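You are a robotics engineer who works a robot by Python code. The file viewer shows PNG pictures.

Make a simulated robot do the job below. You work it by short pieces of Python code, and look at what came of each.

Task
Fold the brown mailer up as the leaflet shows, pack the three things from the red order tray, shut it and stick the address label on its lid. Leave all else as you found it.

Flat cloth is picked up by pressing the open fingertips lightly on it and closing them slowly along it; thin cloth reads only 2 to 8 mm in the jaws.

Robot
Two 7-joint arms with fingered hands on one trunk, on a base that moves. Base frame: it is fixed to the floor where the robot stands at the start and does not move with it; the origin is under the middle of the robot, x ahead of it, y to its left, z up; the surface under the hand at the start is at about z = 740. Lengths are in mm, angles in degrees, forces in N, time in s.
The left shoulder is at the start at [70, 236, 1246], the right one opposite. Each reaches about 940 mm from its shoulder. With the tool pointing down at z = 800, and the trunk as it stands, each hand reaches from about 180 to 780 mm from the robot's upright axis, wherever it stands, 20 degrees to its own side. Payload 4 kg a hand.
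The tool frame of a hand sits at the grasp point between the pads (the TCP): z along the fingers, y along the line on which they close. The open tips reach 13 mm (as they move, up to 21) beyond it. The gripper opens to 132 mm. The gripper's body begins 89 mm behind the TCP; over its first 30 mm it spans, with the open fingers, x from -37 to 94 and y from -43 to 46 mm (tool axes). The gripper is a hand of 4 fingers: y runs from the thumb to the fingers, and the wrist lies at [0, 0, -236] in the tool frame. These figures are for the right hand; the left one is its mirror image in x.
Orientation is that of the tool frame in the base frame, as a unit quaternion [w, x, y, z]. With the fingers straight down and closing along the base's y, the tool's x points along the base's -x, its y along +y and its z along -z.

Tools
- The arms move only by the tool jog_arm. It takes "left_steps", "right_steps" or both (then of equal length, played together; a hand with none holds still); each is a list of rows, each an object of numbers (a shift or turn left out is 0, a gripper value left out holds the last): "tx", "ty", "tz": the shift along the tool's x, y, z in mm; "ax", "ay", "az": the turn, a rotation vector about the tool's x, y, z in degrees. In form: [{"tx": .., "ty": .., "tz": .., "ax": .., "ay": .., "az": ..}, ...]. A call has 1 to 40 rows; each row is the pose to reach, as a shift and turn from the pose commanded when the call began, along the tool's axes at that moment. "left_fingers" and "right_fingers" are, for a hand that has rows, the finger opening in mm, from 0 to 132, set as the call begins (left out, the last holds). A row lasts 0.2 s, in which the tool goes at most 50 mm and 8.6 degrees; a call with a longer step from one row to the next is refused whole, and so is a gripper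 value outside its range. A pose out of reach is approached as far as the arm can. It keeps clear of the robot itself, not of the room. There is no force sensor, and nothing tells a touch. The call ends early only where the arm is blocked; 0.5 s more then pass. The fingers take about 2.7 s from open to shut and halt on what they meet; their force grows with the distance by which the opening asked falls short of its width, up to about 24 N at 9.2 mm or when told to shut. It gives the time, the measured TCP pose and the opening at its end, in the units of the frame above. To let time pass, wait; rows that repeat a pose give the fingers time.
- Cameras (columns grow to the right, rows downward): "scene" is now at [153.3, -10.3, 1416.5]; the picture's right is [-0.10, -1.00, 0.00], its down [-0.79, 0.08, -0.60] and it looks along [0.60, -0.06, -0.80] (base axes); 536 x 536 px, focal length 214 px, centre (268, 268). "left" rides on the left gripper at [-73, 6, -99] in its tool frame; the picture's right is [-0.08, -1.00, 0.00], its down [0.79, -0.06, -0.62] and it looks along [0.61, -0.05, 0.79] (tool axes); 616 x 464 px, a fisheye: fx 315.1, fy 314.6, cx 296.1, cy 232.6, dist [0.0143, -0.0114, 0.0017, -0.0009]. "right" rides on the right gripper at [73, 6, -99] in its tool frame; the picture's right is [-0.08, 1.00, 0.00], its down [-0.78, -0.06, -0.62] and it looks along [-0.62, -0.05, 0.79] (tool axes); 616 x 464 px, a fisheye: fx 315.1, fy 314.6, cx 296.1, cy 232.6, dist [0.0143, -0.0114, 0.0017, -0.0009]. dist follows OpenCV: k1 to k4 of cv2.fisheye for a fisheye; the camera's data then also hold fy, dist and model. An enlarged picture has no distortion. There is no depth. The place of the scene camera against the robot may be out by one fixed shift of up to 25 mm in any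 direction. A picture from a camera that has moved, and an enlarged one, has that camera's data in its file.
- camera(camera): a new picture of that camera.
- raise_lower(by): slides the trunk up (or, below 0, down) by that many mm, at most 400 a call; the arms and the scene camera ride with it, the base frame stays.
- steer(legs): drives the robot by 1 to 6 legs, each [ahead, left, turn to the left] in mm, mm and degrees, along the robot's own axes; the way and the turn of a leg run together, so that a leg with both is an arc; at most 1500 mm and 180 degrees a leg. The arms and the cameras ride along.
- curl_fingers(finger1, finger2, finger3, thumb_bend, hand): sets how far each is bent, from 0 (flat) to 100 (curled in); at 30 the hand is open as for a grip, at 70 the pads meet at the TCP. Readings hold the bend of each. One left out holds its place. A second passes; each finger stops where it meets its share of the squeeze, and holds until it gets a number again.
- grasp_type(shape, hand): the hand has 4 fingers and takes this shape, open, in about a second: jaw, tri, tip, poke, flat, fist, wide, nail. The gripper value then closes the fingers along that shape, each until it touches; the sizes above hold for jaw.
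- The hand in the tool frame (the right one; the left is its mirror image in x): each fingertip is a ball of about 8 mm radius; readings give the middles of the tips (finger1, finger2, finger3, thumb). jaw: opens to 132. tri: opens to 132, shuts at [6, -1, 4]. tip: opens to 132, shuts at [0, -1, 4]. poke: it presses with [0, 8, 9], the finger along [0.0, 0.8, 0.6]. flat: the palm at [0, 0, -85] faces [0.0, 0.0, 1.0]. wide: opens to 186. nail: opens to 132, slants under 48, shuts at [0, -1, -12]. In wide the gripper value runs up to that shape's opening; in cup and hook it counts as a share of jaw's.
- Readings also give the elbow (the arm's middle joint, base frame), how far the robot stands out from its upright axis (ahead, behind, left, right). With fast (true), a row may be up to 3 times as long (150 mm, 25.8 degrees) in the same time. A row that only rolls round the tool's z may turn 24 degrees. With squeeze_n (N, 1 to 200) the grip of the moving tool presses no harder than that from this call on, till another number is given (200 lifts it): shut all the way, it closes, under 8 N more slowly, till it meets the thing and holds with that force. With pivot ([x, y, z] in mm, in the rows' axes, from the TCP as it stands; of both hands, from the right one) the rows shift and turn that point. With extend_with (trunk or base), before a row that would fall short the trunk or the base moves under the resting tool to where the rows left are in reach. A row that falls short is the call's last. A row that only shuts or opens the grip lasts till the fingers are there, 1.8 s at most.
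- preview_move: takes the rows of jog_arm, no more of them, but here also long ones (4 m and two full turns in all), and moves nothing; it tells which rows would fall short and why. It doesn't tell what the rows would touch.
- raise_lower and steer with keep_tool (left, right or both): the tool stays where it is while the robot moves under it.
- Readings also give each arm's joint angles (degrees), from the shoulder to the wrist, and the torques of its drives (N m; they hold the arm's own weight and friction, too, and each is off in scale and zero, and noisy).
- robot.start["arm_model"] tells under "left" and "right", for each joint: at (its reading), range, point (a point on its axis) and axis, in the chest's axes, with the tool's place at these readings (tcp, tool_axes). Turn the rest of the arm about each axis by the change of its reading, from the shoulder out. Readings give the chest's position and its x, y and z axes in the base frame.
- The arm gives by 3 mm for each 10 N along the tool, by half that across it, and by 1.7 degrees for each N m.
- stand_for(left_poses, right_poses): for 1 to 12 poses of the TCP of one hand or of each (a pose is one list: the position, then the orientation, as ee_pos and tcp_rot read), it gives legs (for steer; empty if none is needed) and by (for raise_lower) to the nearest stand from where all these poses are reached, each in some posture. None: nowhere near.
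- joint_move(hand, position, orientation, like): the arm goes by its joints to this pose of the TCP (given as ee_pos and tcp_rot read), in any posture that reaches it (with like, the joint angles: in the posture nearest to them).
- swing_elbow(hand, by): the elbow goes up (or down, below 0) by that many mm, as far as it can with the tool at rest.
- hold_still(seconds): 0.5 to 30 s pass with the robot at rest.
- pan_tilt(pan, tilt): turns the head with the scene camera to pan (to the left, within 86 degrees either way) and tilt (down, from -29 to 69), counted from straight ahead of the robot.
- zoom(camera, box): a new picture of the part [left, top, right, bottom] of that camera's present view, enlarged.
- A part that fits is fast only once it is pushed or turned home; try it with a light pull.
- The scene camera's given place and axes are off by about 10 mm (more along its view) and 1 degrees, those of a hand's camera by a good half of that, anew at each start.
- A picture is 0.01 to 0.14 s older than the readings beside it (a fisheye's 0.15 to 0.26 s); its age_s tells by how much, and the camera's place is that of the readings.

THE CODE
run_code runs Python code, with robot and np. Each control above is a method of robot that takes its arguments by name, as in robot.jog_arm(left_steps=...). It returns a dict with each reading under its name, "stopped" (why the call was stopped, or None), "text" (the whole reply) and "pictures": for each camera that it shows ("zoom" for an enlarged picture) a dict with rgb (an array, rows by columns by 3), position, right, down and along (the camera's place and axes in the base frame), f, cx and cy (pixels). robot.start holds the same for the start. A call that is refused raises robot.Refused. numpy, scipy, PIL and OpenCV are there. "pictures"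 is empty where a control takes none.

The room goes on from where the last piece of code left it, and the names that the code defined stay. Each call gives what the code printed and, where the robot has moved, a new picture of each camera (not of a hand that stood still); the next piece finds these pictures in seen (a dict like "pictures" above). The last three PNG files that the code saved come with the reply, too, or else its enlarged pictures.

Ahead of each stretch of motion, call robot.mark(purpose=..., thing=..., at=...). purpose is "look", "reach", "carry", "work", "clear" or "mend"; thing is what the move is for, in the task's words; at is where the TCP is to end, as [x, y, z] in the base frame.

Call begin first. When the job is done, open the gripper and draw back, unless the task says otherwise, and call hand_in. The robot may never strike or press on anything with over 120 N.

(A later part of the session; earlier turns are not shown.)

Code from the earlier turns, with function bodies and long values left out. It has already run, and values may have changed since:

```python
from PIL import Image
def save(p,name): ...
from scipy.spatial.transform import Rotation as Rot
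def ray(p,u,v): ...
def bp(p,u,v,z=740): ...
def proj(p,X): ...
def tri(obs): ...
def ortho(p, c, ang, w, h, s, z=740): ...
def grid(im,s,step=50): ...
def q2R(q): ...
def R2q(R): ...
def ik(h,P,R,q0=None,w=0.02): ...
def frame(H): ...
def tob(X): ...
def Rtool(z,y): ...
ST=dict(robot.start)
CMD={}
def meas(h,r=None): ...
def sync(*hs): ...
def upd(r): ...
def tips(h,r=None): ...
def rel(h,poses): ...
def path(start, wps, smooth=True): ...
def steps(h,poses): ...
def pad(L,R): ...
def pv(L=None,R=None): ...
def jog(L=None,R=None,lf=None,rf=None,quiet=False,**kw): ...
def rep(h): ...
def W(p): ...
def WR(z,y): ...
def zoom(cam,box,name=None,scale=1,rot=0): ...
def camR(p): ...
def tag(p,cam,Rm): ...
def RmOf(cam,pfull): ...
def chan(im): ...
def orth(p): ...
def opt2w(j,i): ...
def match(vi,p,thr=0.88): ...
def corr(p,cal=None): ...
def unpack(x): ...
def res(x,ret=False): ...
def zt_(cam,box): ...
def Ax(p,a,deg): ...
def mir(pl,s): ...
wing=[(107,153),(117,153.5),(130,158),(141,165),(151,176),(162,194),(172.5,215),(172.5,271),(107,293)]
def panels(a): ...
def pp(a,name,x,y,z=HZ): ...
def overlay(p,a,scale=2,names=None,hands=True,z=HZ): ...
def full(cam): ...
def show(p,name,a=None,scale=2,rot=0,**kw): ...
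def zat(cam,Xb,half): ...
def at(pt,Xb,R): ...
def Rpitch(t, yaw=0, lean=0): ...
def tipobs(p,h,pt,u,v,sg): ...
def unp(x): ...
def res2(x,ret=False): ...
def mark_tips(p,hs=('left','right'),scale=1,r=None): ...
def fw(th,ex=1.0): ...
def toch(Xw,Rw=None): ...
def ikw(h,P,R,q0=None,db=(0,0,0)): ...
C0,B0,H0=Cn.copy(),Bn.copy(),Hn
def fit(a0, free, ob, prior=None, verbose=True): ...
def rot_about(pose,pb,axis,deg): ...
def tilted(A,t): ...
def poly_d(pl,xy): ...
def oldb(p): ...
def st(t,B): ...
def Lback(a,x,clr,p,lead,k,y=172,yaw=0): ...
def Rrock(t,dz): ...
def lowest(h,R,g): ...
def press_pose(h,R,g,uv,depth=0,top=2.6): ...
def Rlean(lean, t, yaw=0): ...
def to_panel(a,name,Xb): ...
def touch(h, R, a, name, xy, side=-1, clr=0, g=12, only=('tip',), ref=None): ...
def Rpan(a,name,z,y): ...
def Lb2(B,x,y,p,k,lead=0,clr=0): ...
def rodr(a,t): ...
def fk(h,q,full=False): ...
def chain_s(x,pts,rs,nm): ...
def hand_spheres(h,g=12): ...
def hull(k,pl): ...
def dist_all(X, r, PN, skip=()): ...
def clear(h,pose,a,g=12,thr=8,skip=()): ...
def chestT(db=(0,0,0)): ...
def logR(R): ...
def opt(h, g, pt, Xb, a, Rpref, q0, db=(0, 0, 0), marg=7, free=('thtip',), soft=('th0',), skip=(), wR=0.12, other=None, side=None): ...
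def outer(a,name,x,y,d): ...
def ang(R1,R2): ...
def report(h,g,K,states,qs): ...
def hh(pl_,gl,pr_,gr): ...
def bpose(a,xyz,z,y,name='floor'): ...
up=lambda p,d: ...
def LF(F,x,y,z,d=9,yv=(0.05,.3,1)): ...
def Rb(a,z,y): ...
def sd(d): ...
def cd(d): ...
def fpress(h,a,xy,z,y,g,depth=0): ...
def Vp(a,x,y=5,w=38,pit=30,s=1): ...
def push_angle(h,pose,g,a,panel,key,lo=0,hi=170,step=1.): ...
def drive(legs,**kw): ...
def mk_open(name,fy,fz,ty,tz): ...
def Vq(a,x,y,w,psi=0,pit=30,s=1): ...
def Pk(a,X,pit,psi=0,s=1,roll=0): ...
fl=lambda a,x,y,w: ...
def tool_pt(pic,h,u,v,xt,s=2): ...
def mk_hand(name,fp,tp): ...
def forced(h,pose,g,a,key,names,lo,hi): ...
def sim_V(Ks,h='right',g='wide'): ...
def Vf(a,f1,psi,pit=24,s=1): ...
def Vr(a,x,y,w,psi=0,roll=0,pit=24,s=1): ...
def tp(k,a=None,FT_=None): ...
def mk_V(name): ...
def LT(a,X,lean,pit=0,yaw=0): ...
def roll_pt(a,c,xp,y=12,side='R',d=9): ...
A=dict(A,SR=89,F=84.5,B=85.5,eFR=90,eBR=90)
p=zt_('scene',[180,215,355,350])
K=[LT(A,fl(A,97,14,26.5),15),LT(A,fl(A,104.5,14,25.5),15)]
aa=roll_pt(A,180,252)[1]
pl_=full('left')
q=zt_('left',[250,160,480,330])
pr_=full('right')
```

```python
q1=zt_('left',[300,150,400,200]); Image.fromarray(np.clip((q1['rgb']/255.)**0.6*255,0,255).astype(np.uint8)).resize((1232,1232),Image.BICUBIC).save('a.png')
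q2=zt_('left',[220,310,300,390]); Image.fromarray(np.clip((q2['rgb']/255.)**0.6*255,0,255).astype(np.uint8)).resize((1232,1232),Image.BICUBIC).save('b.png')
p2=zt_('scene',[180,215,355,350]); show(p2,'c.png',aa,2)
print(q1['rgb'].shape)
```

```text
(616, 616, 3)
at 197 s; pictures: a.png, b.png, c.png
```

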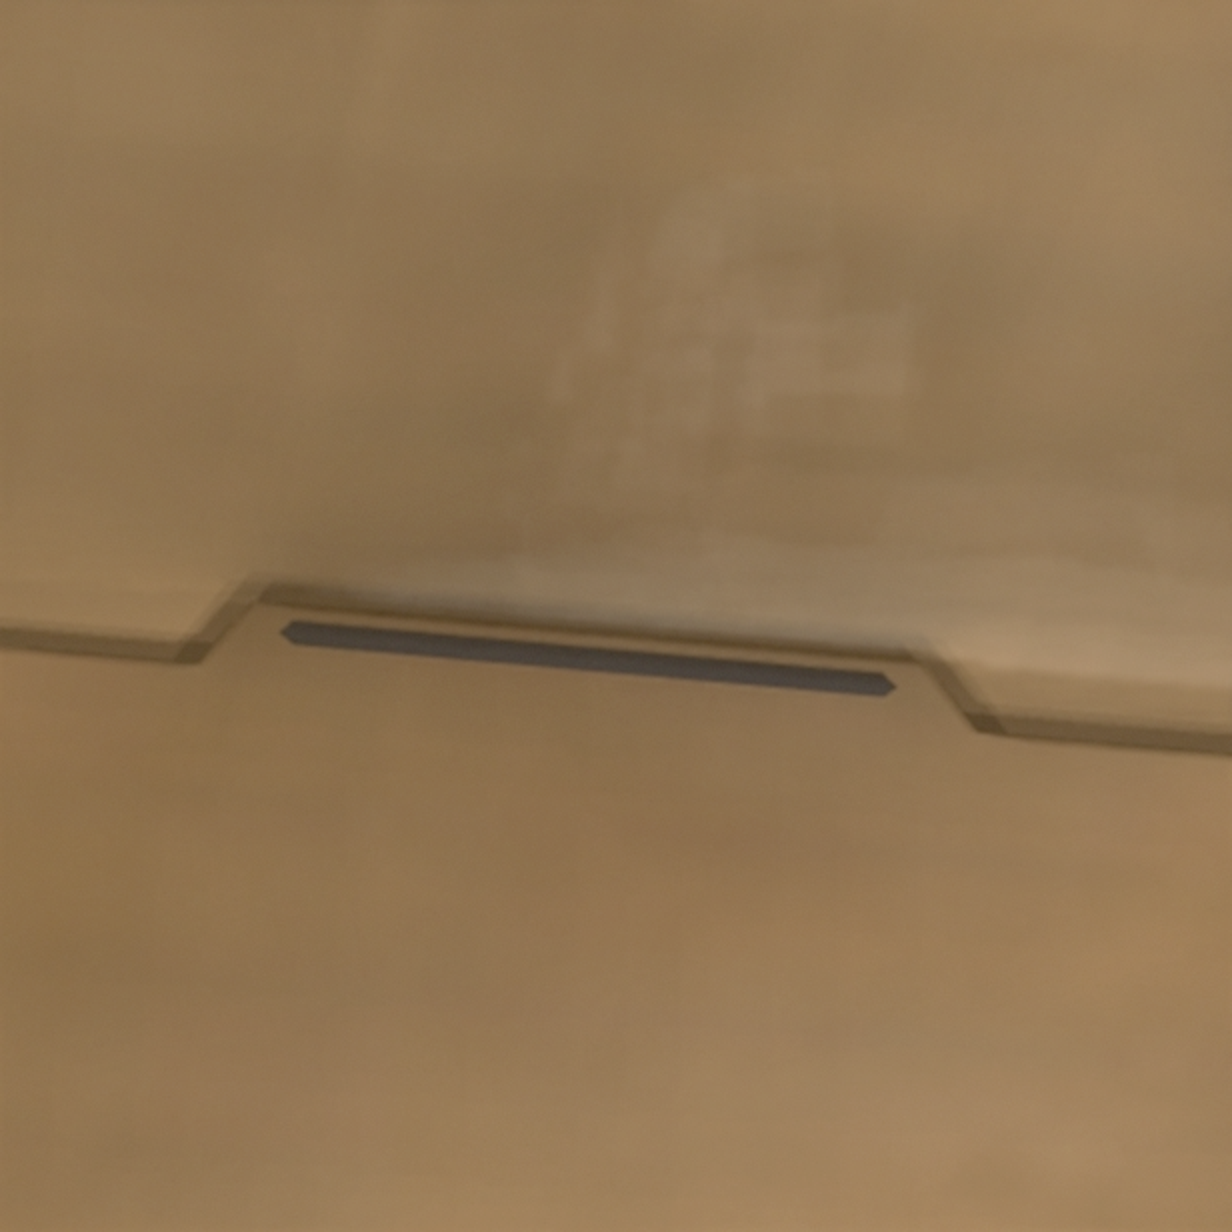

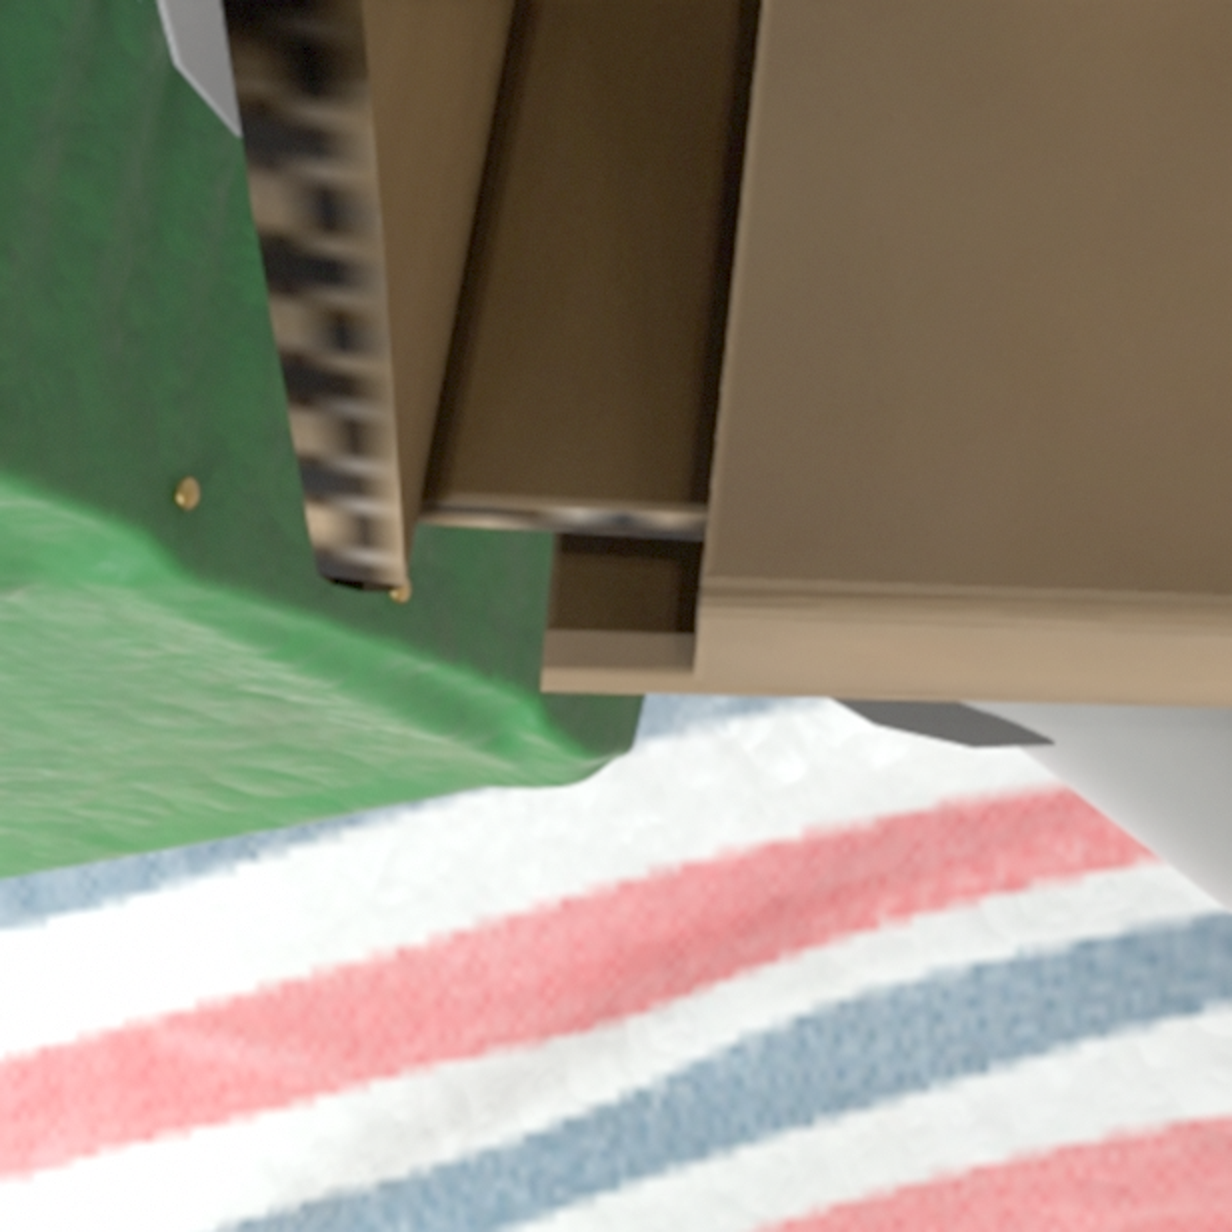

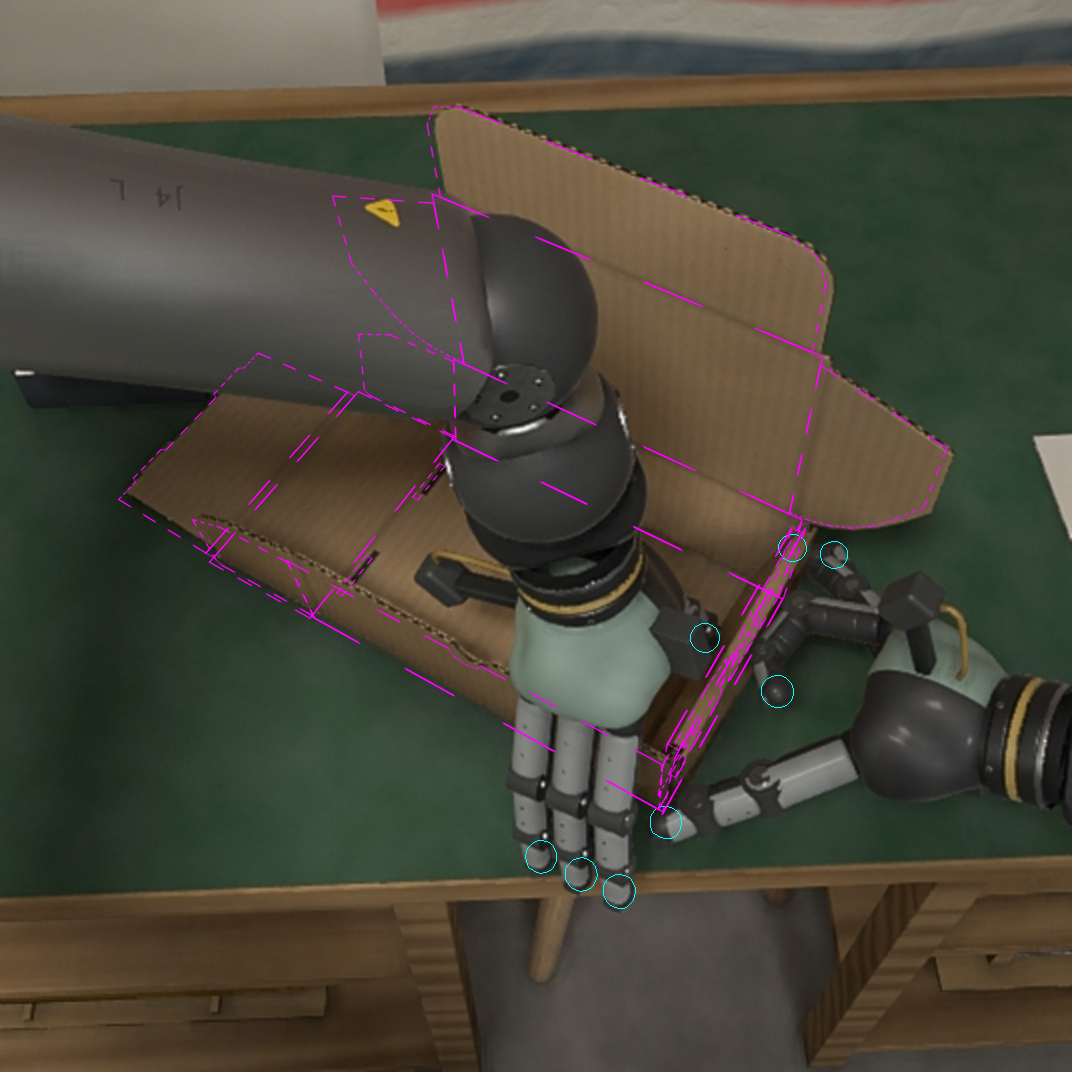

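```python
K=[LT(A,fl(A,86,12,24),14,-3),LT(A,fl(A,84,8,17),13,-6),LT(A,fl(A,98,8,19),13,-6),LT(A,fl(A,113,8,27),13,-6)]
for k in K: print(clear('left',k,roll_pt(A,162,252)[1],132,8),hh(k,132,meas('right'),'V'))
jog(path(CMD['left'],[(*K[0],2),(*K[1],2),(*K[2],2),(*K[3],4)])); rep('right'); print(tp(meas('left'),FT_=np.array(ST['left_fingertips'])))
q=zt_('left',[250,160,480,330]); show(q,'a.png',aa,2)
pr_=full('right'); show(pr_,'c.png',aa,2)
```

```text
{'IR': ('thtip', -3)} ('th1', 'f11', 38)
{'floor': ('thtip', 5), 'IR': ('thtip', -4)} ('th1', 'f11', 41)
{'floor': ('thtip', 7), 'eBR': ('thtip', 6), 'IR': ('th0', -10)} ('th1', 'f11', 26)
{'eFR': ('th1', 3), 'eBR': ('thtip', -9), 'SR': ('thtip', -6), 'rR': ('th1', -1), 'IR': ('th1', -11)} ('th1', 'f11', 10)
left tcp [83.8 14.1 36. ] err [-6.3  4.4 -2.9] rot err [-0.2  1.1  1.2] open 132.1 q [90, -5, -121, 80, -53, 18, -38] 
    tips [[25.1, -36.8, 33.7], [44.9, -49.2, 39.6], [63.2, -60.4, 44.0], [125.3, 76.7, 24.3]] bend [30.0, 30.0, 30.0, 30.0]
right tcp [126.4  67.4  31.9] err [-1.8 -2.3  0.6] rot err [0.2 0.2 0.6] open 66.7 q [38, 64, -94, 106, 13, 8, 139] 
    tips [[141.7, 33.1, 70.4], [170.7, 141.4, 32.0], [199.0, 145.0, 16.6], [83.7, -11.6, 33.0]] bend [100.0, 19.0, 0.0, 19.0]
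[[81.3, -141.6, 33.4], [104.6, -141.2, 39.3], [126.1, -140.6, 43.7], [103.3, 8.2, 24.0]]
at 200 s; pictures: scene, right, left, a.png, c.png
```

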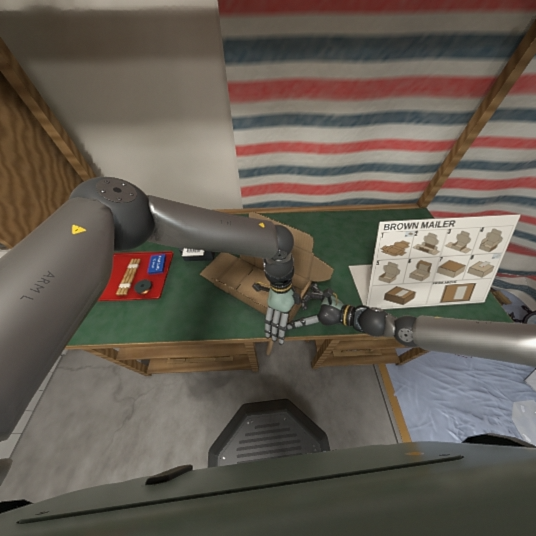

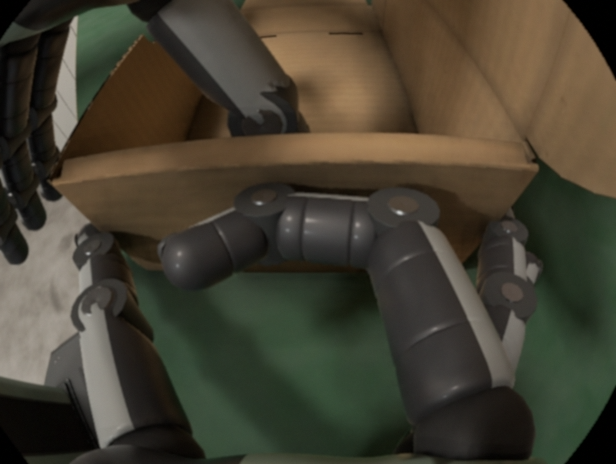

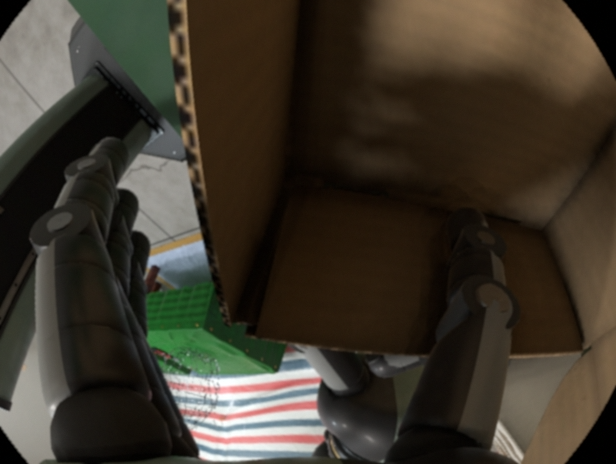

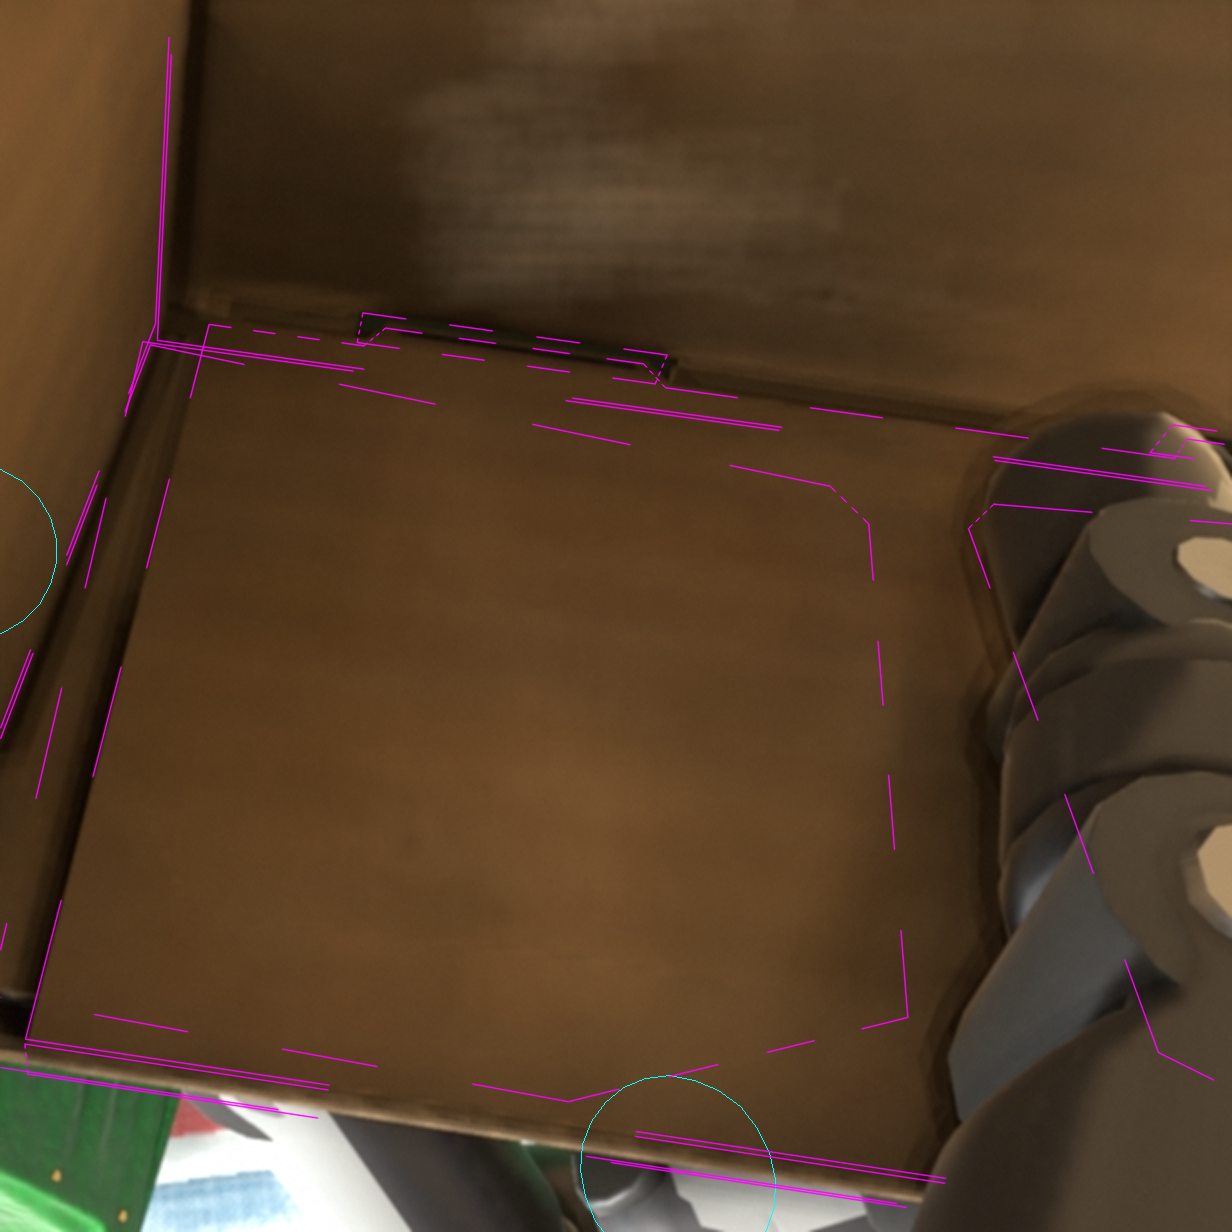

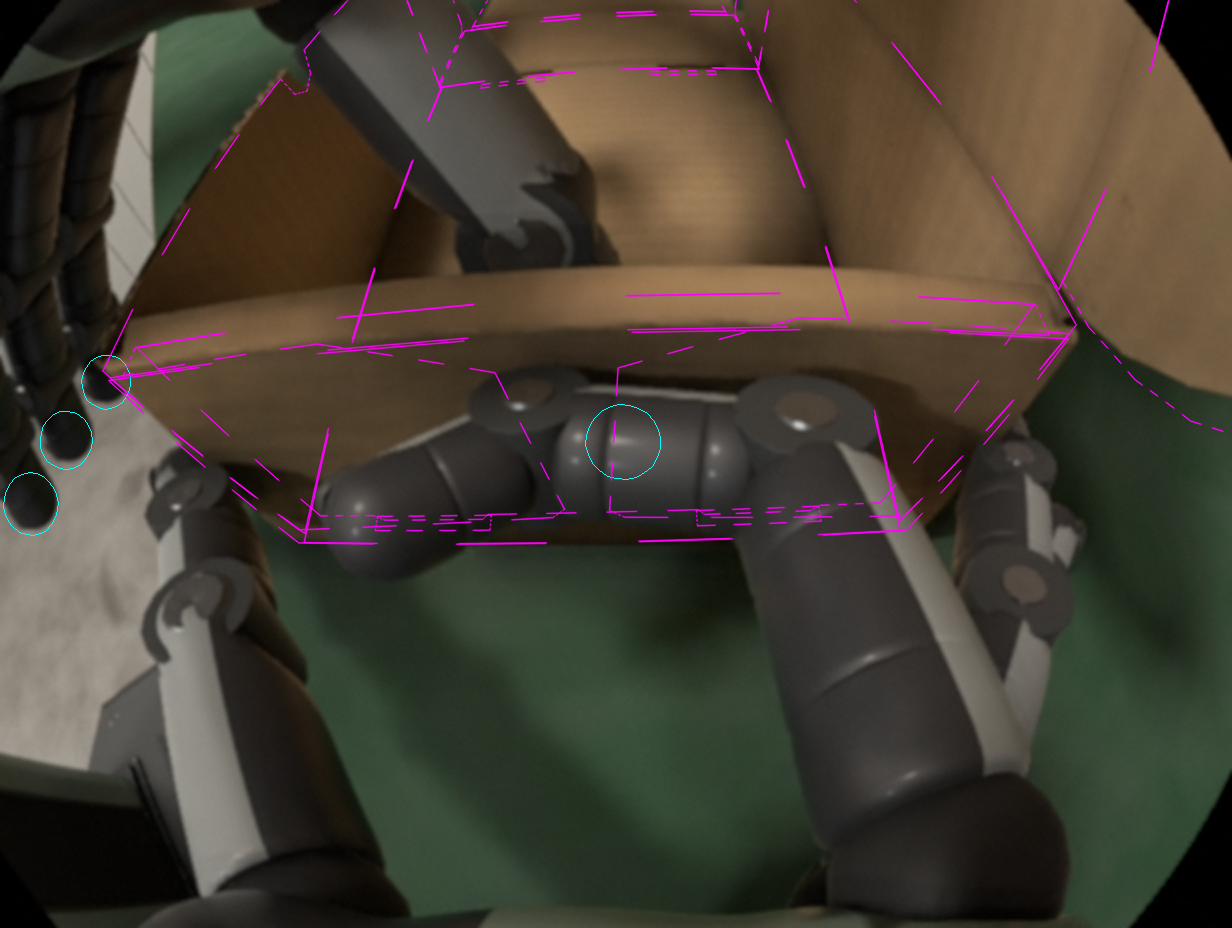

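```python
K=[LT(A,fl(A,109,8,16),13,-6),LT(A,fl(A,101,8,16),13,-6),LT(A,fl(A,84,8,24),13,-6)]
jog(path(CMD['left'],[(*K[0],3),(*K[1],2),(*K[2],2)],smooth=False)); 
q=zt_('left',[250,160,500,330]); im=np.clip((q['rgb']/255.)**0.6*255,0,255).astype(np.uint8); Image.fromarray(im).resize((1232,1232),Image.BICUBIC).save('a.png')
pr_=full('right'); show(pr_,'c.png',aa,2)
```

```text
left tcp [62.4 25.5 34.7] err [-3.4  0.  -1.2] rot err [-0.1  0.2  0.1] open 132.1 q [90, -2, -122, 81, -52, 19, -42] 
    tips [[2.7, -24.1, 31.5], [22.1, -37.0, 37.7], [40.1, -48.6, 42.3], [105.0, 86.1, 22.9]] bend [30.0, 30.0, 30.0, 29.0]
at 201 s; pictures: scene, left, a.png, c.png
```

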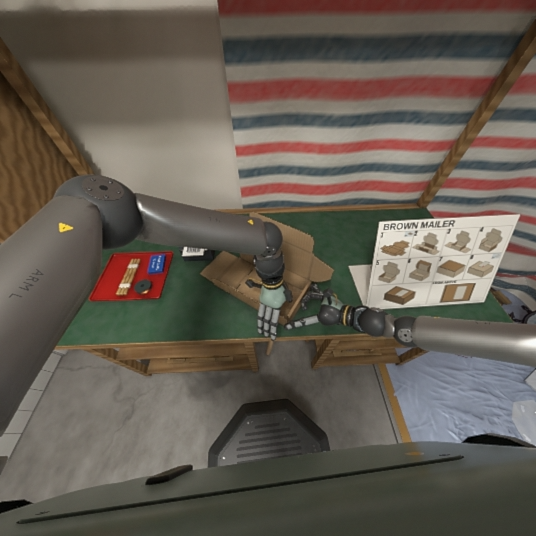

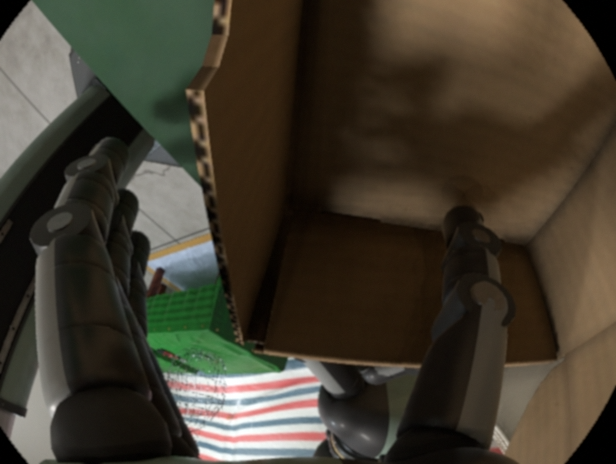

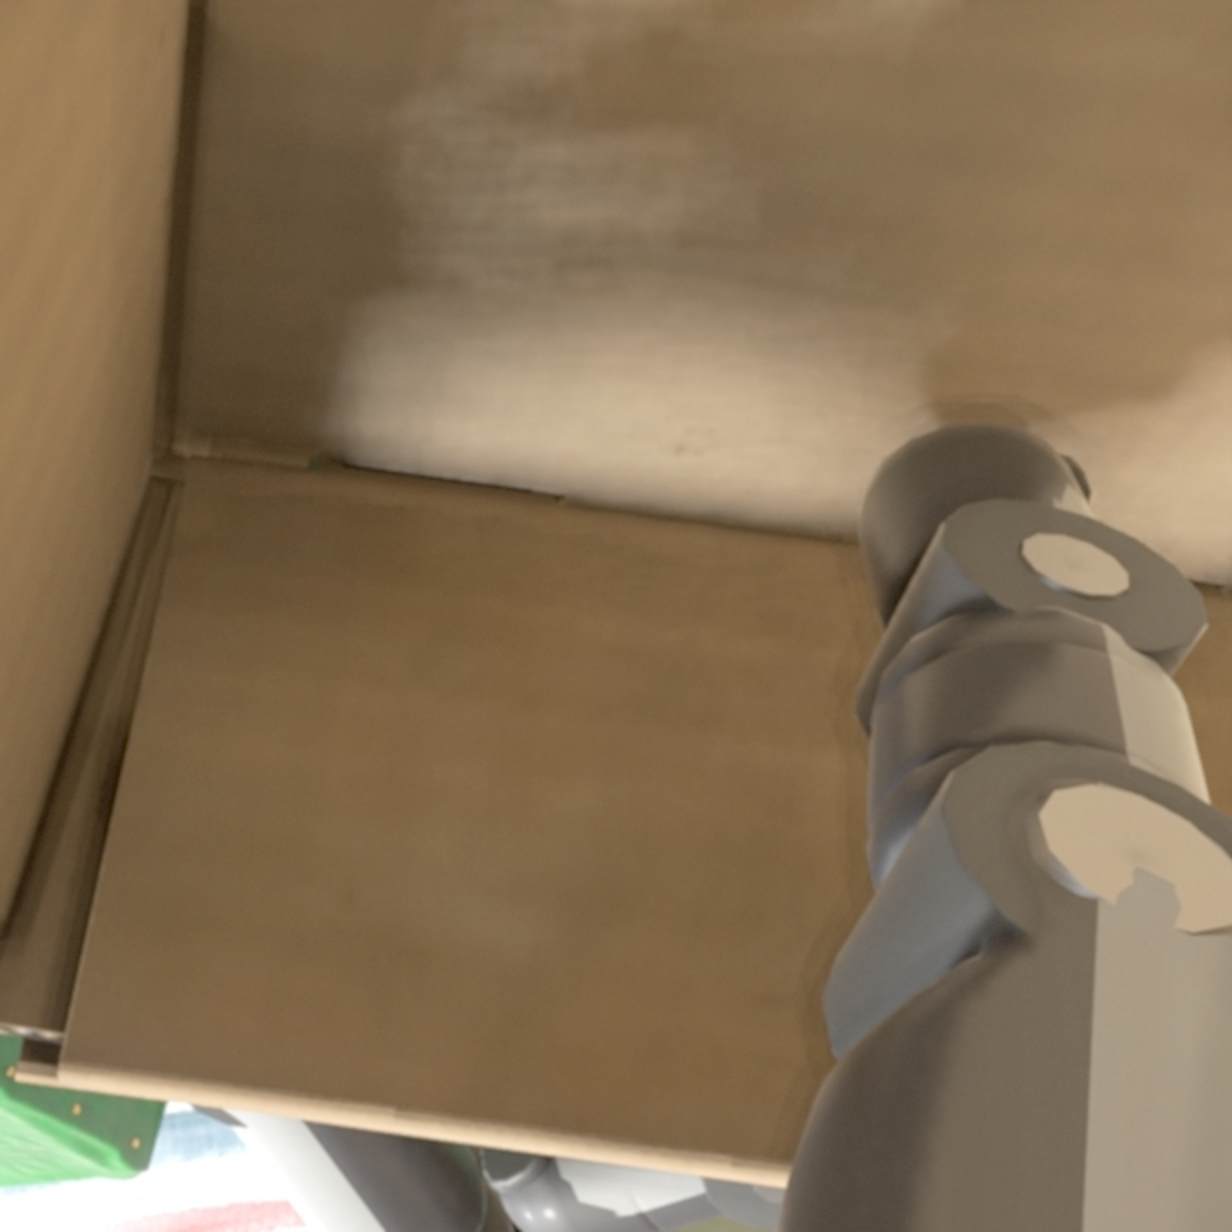

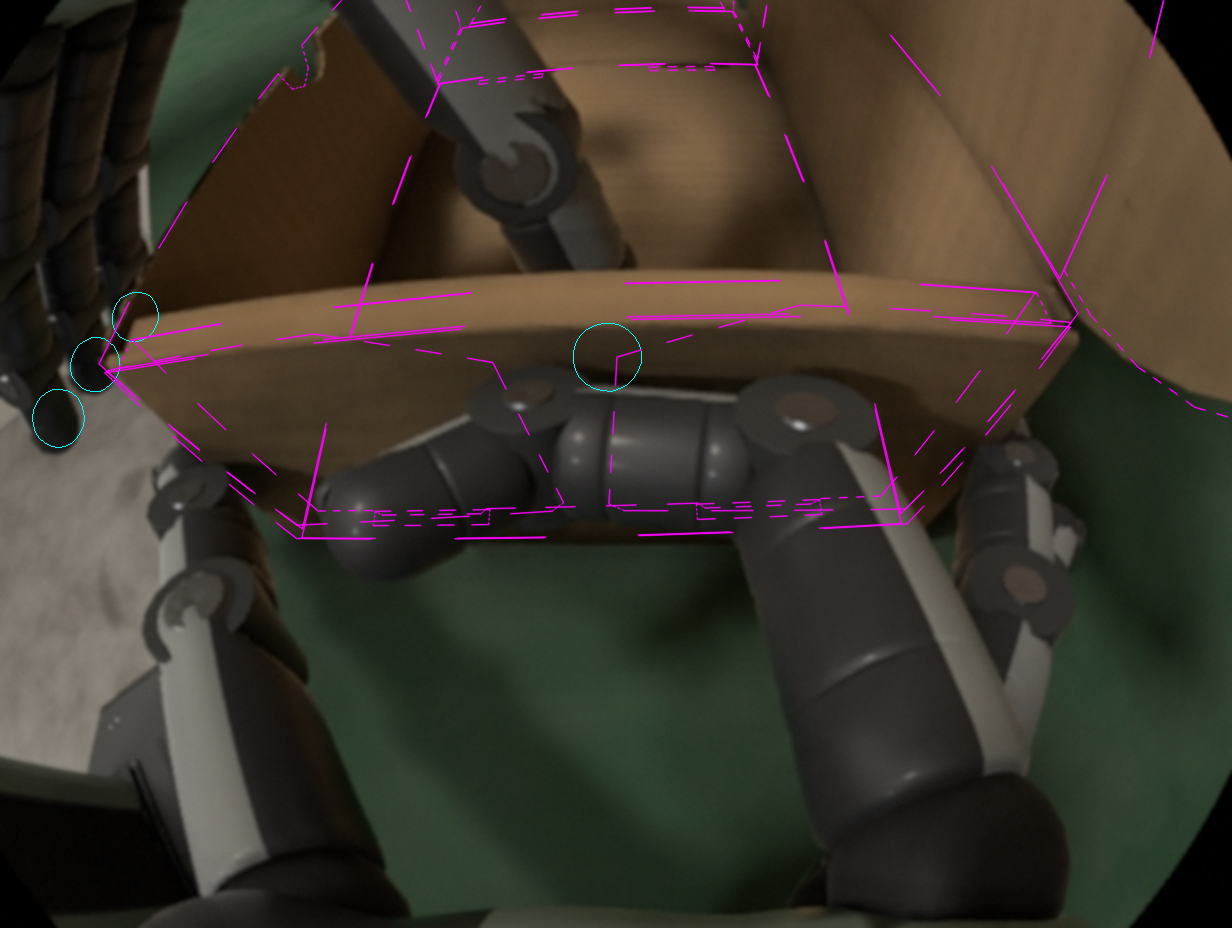

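```python
p2=zt_('scene',[180,215,355,350])
A=dict(A,SR=90,rR=90,IR=90,F=84,B=85)
show(p2,'a.png',A,2)
kp=bpose(A,(26,-80.5,50),[0,-0.05,-1],[0,-1,0])
L=path(CMD['left'],[(*kp,5)])
for i,k in enumerate(L): print(to_panel(A,'floor',tob(k[0])).round(),clear('left',k,A,max(12,132-10*i),10))
An=dict(A,u=8,v=55,yaw=25)
def carry_pose(k,a0,a1):
    T0=panels(a0)['floor'][0]; T1=panels(a1)['floor'][0]; T=T1@np.linalg.inv(T0)
    return W((T@np.r_[tob(k[0]),1])[:3]),B0@T[:3,:3]@B0.T@k[1]
k1=carry_pose(kp,A,An); print(tob(k1[0]).round(),np.round(ikw('left',*k1)[0]))
print('R hold'); 
for nm,z,y in [('camOut',[0,0,-1],[0,-1,0]),('camOut lean',[-.26,0,-1],[0.25,-1,0]),('camIn',[0,0,-1],[0,1,0]),('camF',[0,0,-1],[-1,0,0])]:
    k=fpress('right',An,(55,0),z,y,66); r=ikw('right',*k); print(nm,np.round(r[0]).astype(int),r[1:],clear('right',k,An,66,8,skip=('floor',)))
def LJ(a,X,lam,pit=0,yaw=0,g=60):
    # left jaw, closing along x, fingers toward +x; X = middle fingertip
    R_=Rot.from_euler('z',yaw,degrees=True).as_matrix()@Rot.from_euler('x',pit,degrees=True).as_matrix()@Rtool([sd(lam),0,-cd(lam)],[cd(lam),0,sd(lam)])
    R_=B0@panels(a)['floor'][0][:3,:3]@R_; return at([0,g/2+8,5],X,R_),R_
print('L roll')
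for lam,X,pit in [(85,(-255,-35,-10),0),(70,(-200,-20,105),0),(60,(-120,-10,135),0),(25,(-62,0,92),10),(0,(-70,0,45),15),(-25,(-88,0,20),20),(-25,(-88,0,20),0)]:
    k=LJ(An,fl(An,*X),lam,pit); r=ikw('left',*k); print(lam,np.round(r[0]).astype(int),r[1:])
print('L V')
for x in (175,80):
    k=Vq(An,x,0,25,0,30,-1); r=ikw('left',*k); print(np.round(r[0]).astype(int),r[1:])
```

```text
[ 70. -70.  38.] {}
[ 59. -73.  41.] {}
[ 48. -75.  44.] {}
[ 37. -78.  47.] {}
[ 26. -81.  50.] {}
[66. -7. 50.] [  89.   -3. -115.   92.  -63.    1.   26.]
R hold
camOut [  20    4  -41   92   49 -112  150] (np.float64(0.0), np.float64(0.0), array([ 247., -194.,  184.]), array([ 58.,  78., 252.])) {'table': ('f1tip', 3)}
camOut lean [  15   -5  -20   92   42 -114  127] (np.float64(0.0), np.float64(0.0), array([ 204., -219.,  177.]), array([112., 103., 253.])) {'eFR': ('f12', 1), 'SR': ('f12', 2), 'rR': ('f12', -2), 'IR': ('f12', -3), 'table': ('f1tip', 3)}
camIn [  82   17 -110   88  -67   -7  140] (np.float64(0.0), np.float64(0.0), array([305.,   3., 443.]), array([ 58.,  78., 252.])) {'table': ('f1tip', 3)}
camF [  85   16 -116   89  -63   -4   52] (np.float64(0.0), np.float64(0.0), array([297.,   6., 460.]), array([ 58.,  78., 252.])) {'eFR': ('th1', 0), 'eBR': ('th2', -1), 'SR': ('th2', -3), 'rR': ('th2', -3), 'IR': ('th2', -9), 'table': ('f1tip', 3)}
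L roll
85 [  3  55 -65  75   6  59  30] (np.float64(0.0), np.float64(0.0), array([-489., -362.,  282.]), array([-429., -187.,  -27.]))
70 [  5  75 -58 113  -4  26  36] (np.float64(0.0), np.float64(0.0), array([-548., -363.,  389.]), array([-382., -149.,  152.]))
60 [ 19  70 -57 122 -20   4  45] (np.float64(0.0), np.float64(0.0), array([-537., -327.,  369.]), array([-303., -101.,  223.]))
25 [ 67  46 -92 124 -55 -33  82] (np.float64(0.0), np.float64(0.0), array([-462., -143.,  397.]), array([-157.,  -61.,  292.]))
0 [  93   13 -123  114  -67  -23  120] (np.float64(0.0), np.float64(0.0), array([-292.,  -28.,  503.]), array([-64., -47., 278.]))
-25 [  94  -13 -134   94  -77    2  131] (np.float64(0.0), np.float64(0.0), array([-138.,  -29.,  505.]), array([ 23., -26., 241.]))
-25 [  95   -5 -132   86  -72   16  109] (np.float64(0.0), np.float64(0.0), array([-185.,  -22.,  509.]), array([-11.,  46., 255.]))
L V
[  97   44 -147  120   -6  -13 -172] (np.float64(36.1), np.float64(33.8), array([-464., -122.,  510.]), array([-241.,  -58.,  235.]))
[  93   32 -147  111    7  -11 -172] (np.float64(26.2), np.float64(24.7), array([-406.,  -76.,  493.]), array([-189.,  -27.,  210.]))
at 201 s; pictures: a.png
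```

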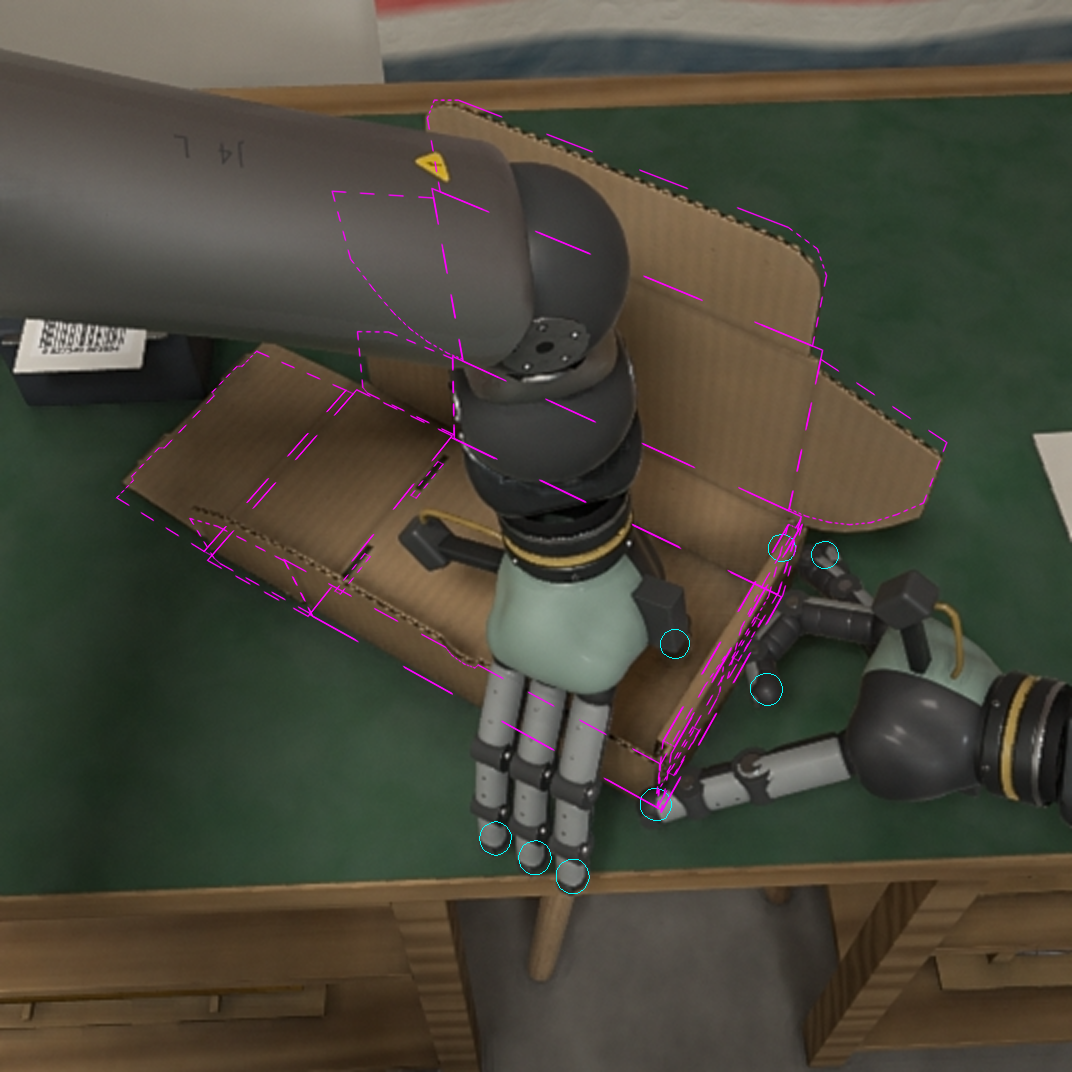

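```python
p=zt_('scene',[150,195,385,370]); show(p,'a.png',A,2)
print(p['rgb'].shape)
p0=full('scene'); show(p0,'b.png',None,2)
pl=full('left'); show(pl,'c.png',A,2)
```

```text
(536, 536, 3)
at 201 s; pictures: a.png, b.png, c.png
```

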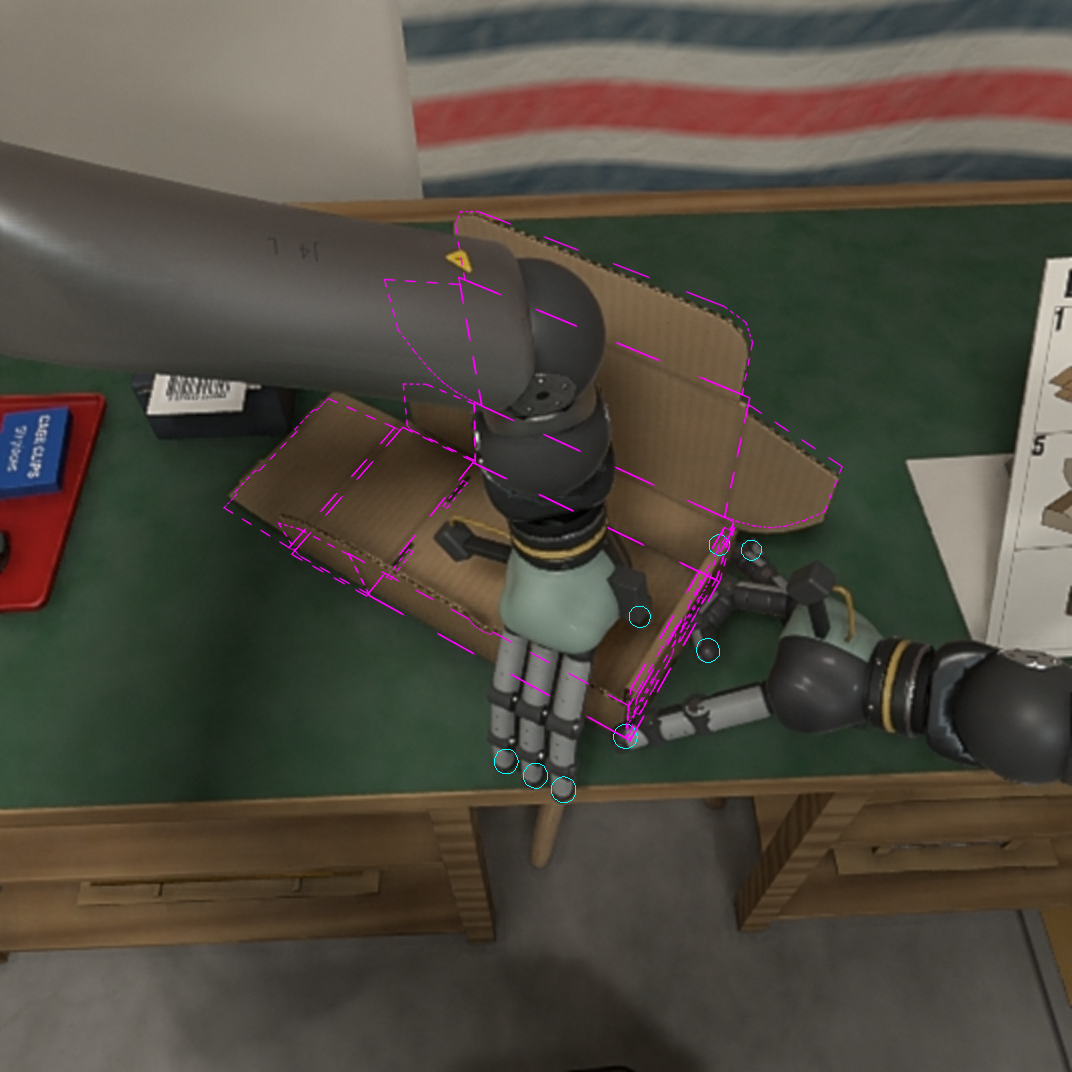

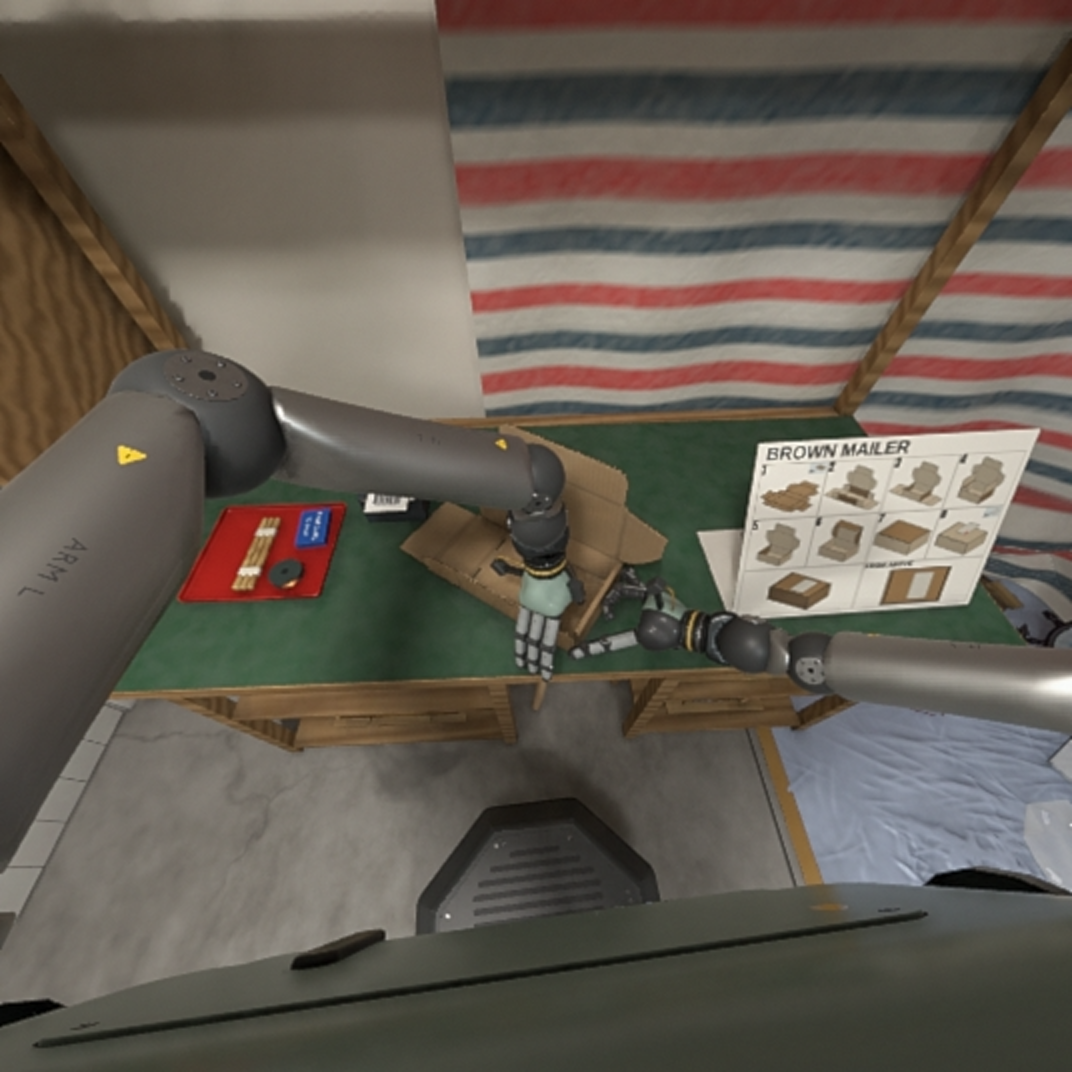

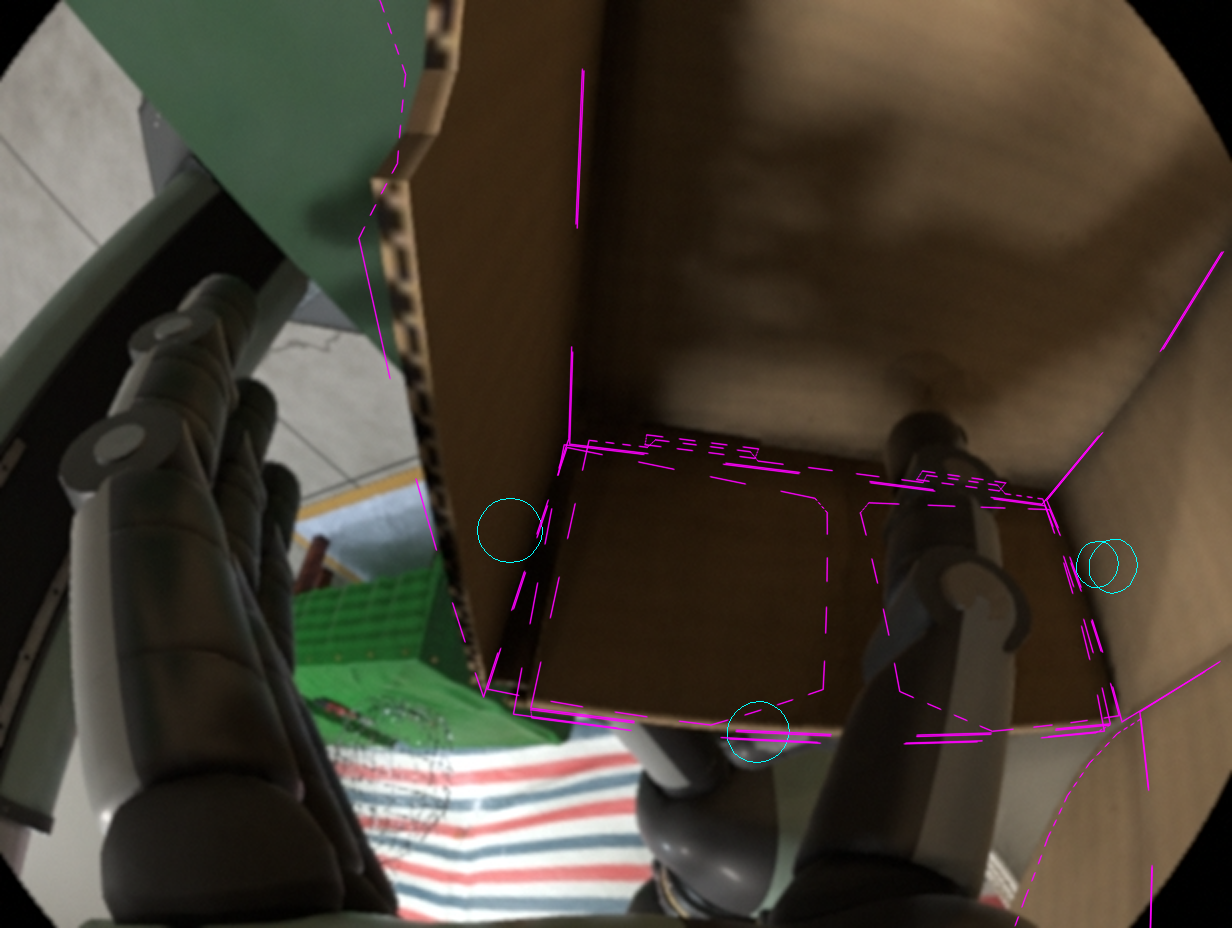

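```python
ob=[(p,2,'IL',-272,70.5,338,392),(p,2,'IL',-272,-70.5,229,495),(p,2,'wR',172.5,215,823,520),(p,2,'F',114.5,-150.5,627,700),(pl,2,'F',10,-150.5,392,179),(pl,2,'F',114.5,-150.5,482,682)]
print(wing)
ob=[o for o in ob if o[2]!='wR']
A1=fit(A,['u','v','yaw','F'],ob,prior={'F':3})
show(p,'a.png',A1,2)
print(ST.keys())
print(ST['left_joint angles'],ST['right_joint angles'])
```

```text
[(107, 153), (117, 153.5), (130, 158), (141, 165), (151, 176), (162, 194), (172.5, 215), (172.5, 271), (107, 293)]
{'u': 34.3, 'v': 128.1, 'yaw': -35.2, 'F': 86.2} res [1.8, 0.8, 3.1, 1.3, 2.1]
dict_keys(['stopped', 'text', 'clock', 'left_ee_pos', 'left_tcp_rot', 'left_gripper_width', 'left_shape', 'left_bend', 'left_fingertips', 'left_joint angles', 'left_joint torques', 'left_elbow', 'right_ee_pos', 'right_tcp_rot', 'right_gripper_width', 'right_shape', 'right_bend', 'right_fingertips', 'right_joint angles', 'right_joint torques', 'right_elbow', 'trunk travel left (down, up)', 'robot x, y, heading', 'stands out', 'chest position', 'chest axes', 'head pan, tilt', 'pictures', 'arm_model', "right joints allow a turn about the tool's z of", "left joints allow a turn about the tool's z of"])
[90.5, -2.2, -122.3, 80.6, -52.4, 18.6, -42.0] [38.2, 63.5, -93.7, 105.6, 13.0, 7.4, 139.3]
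at 201 s; pictures: a.png
```

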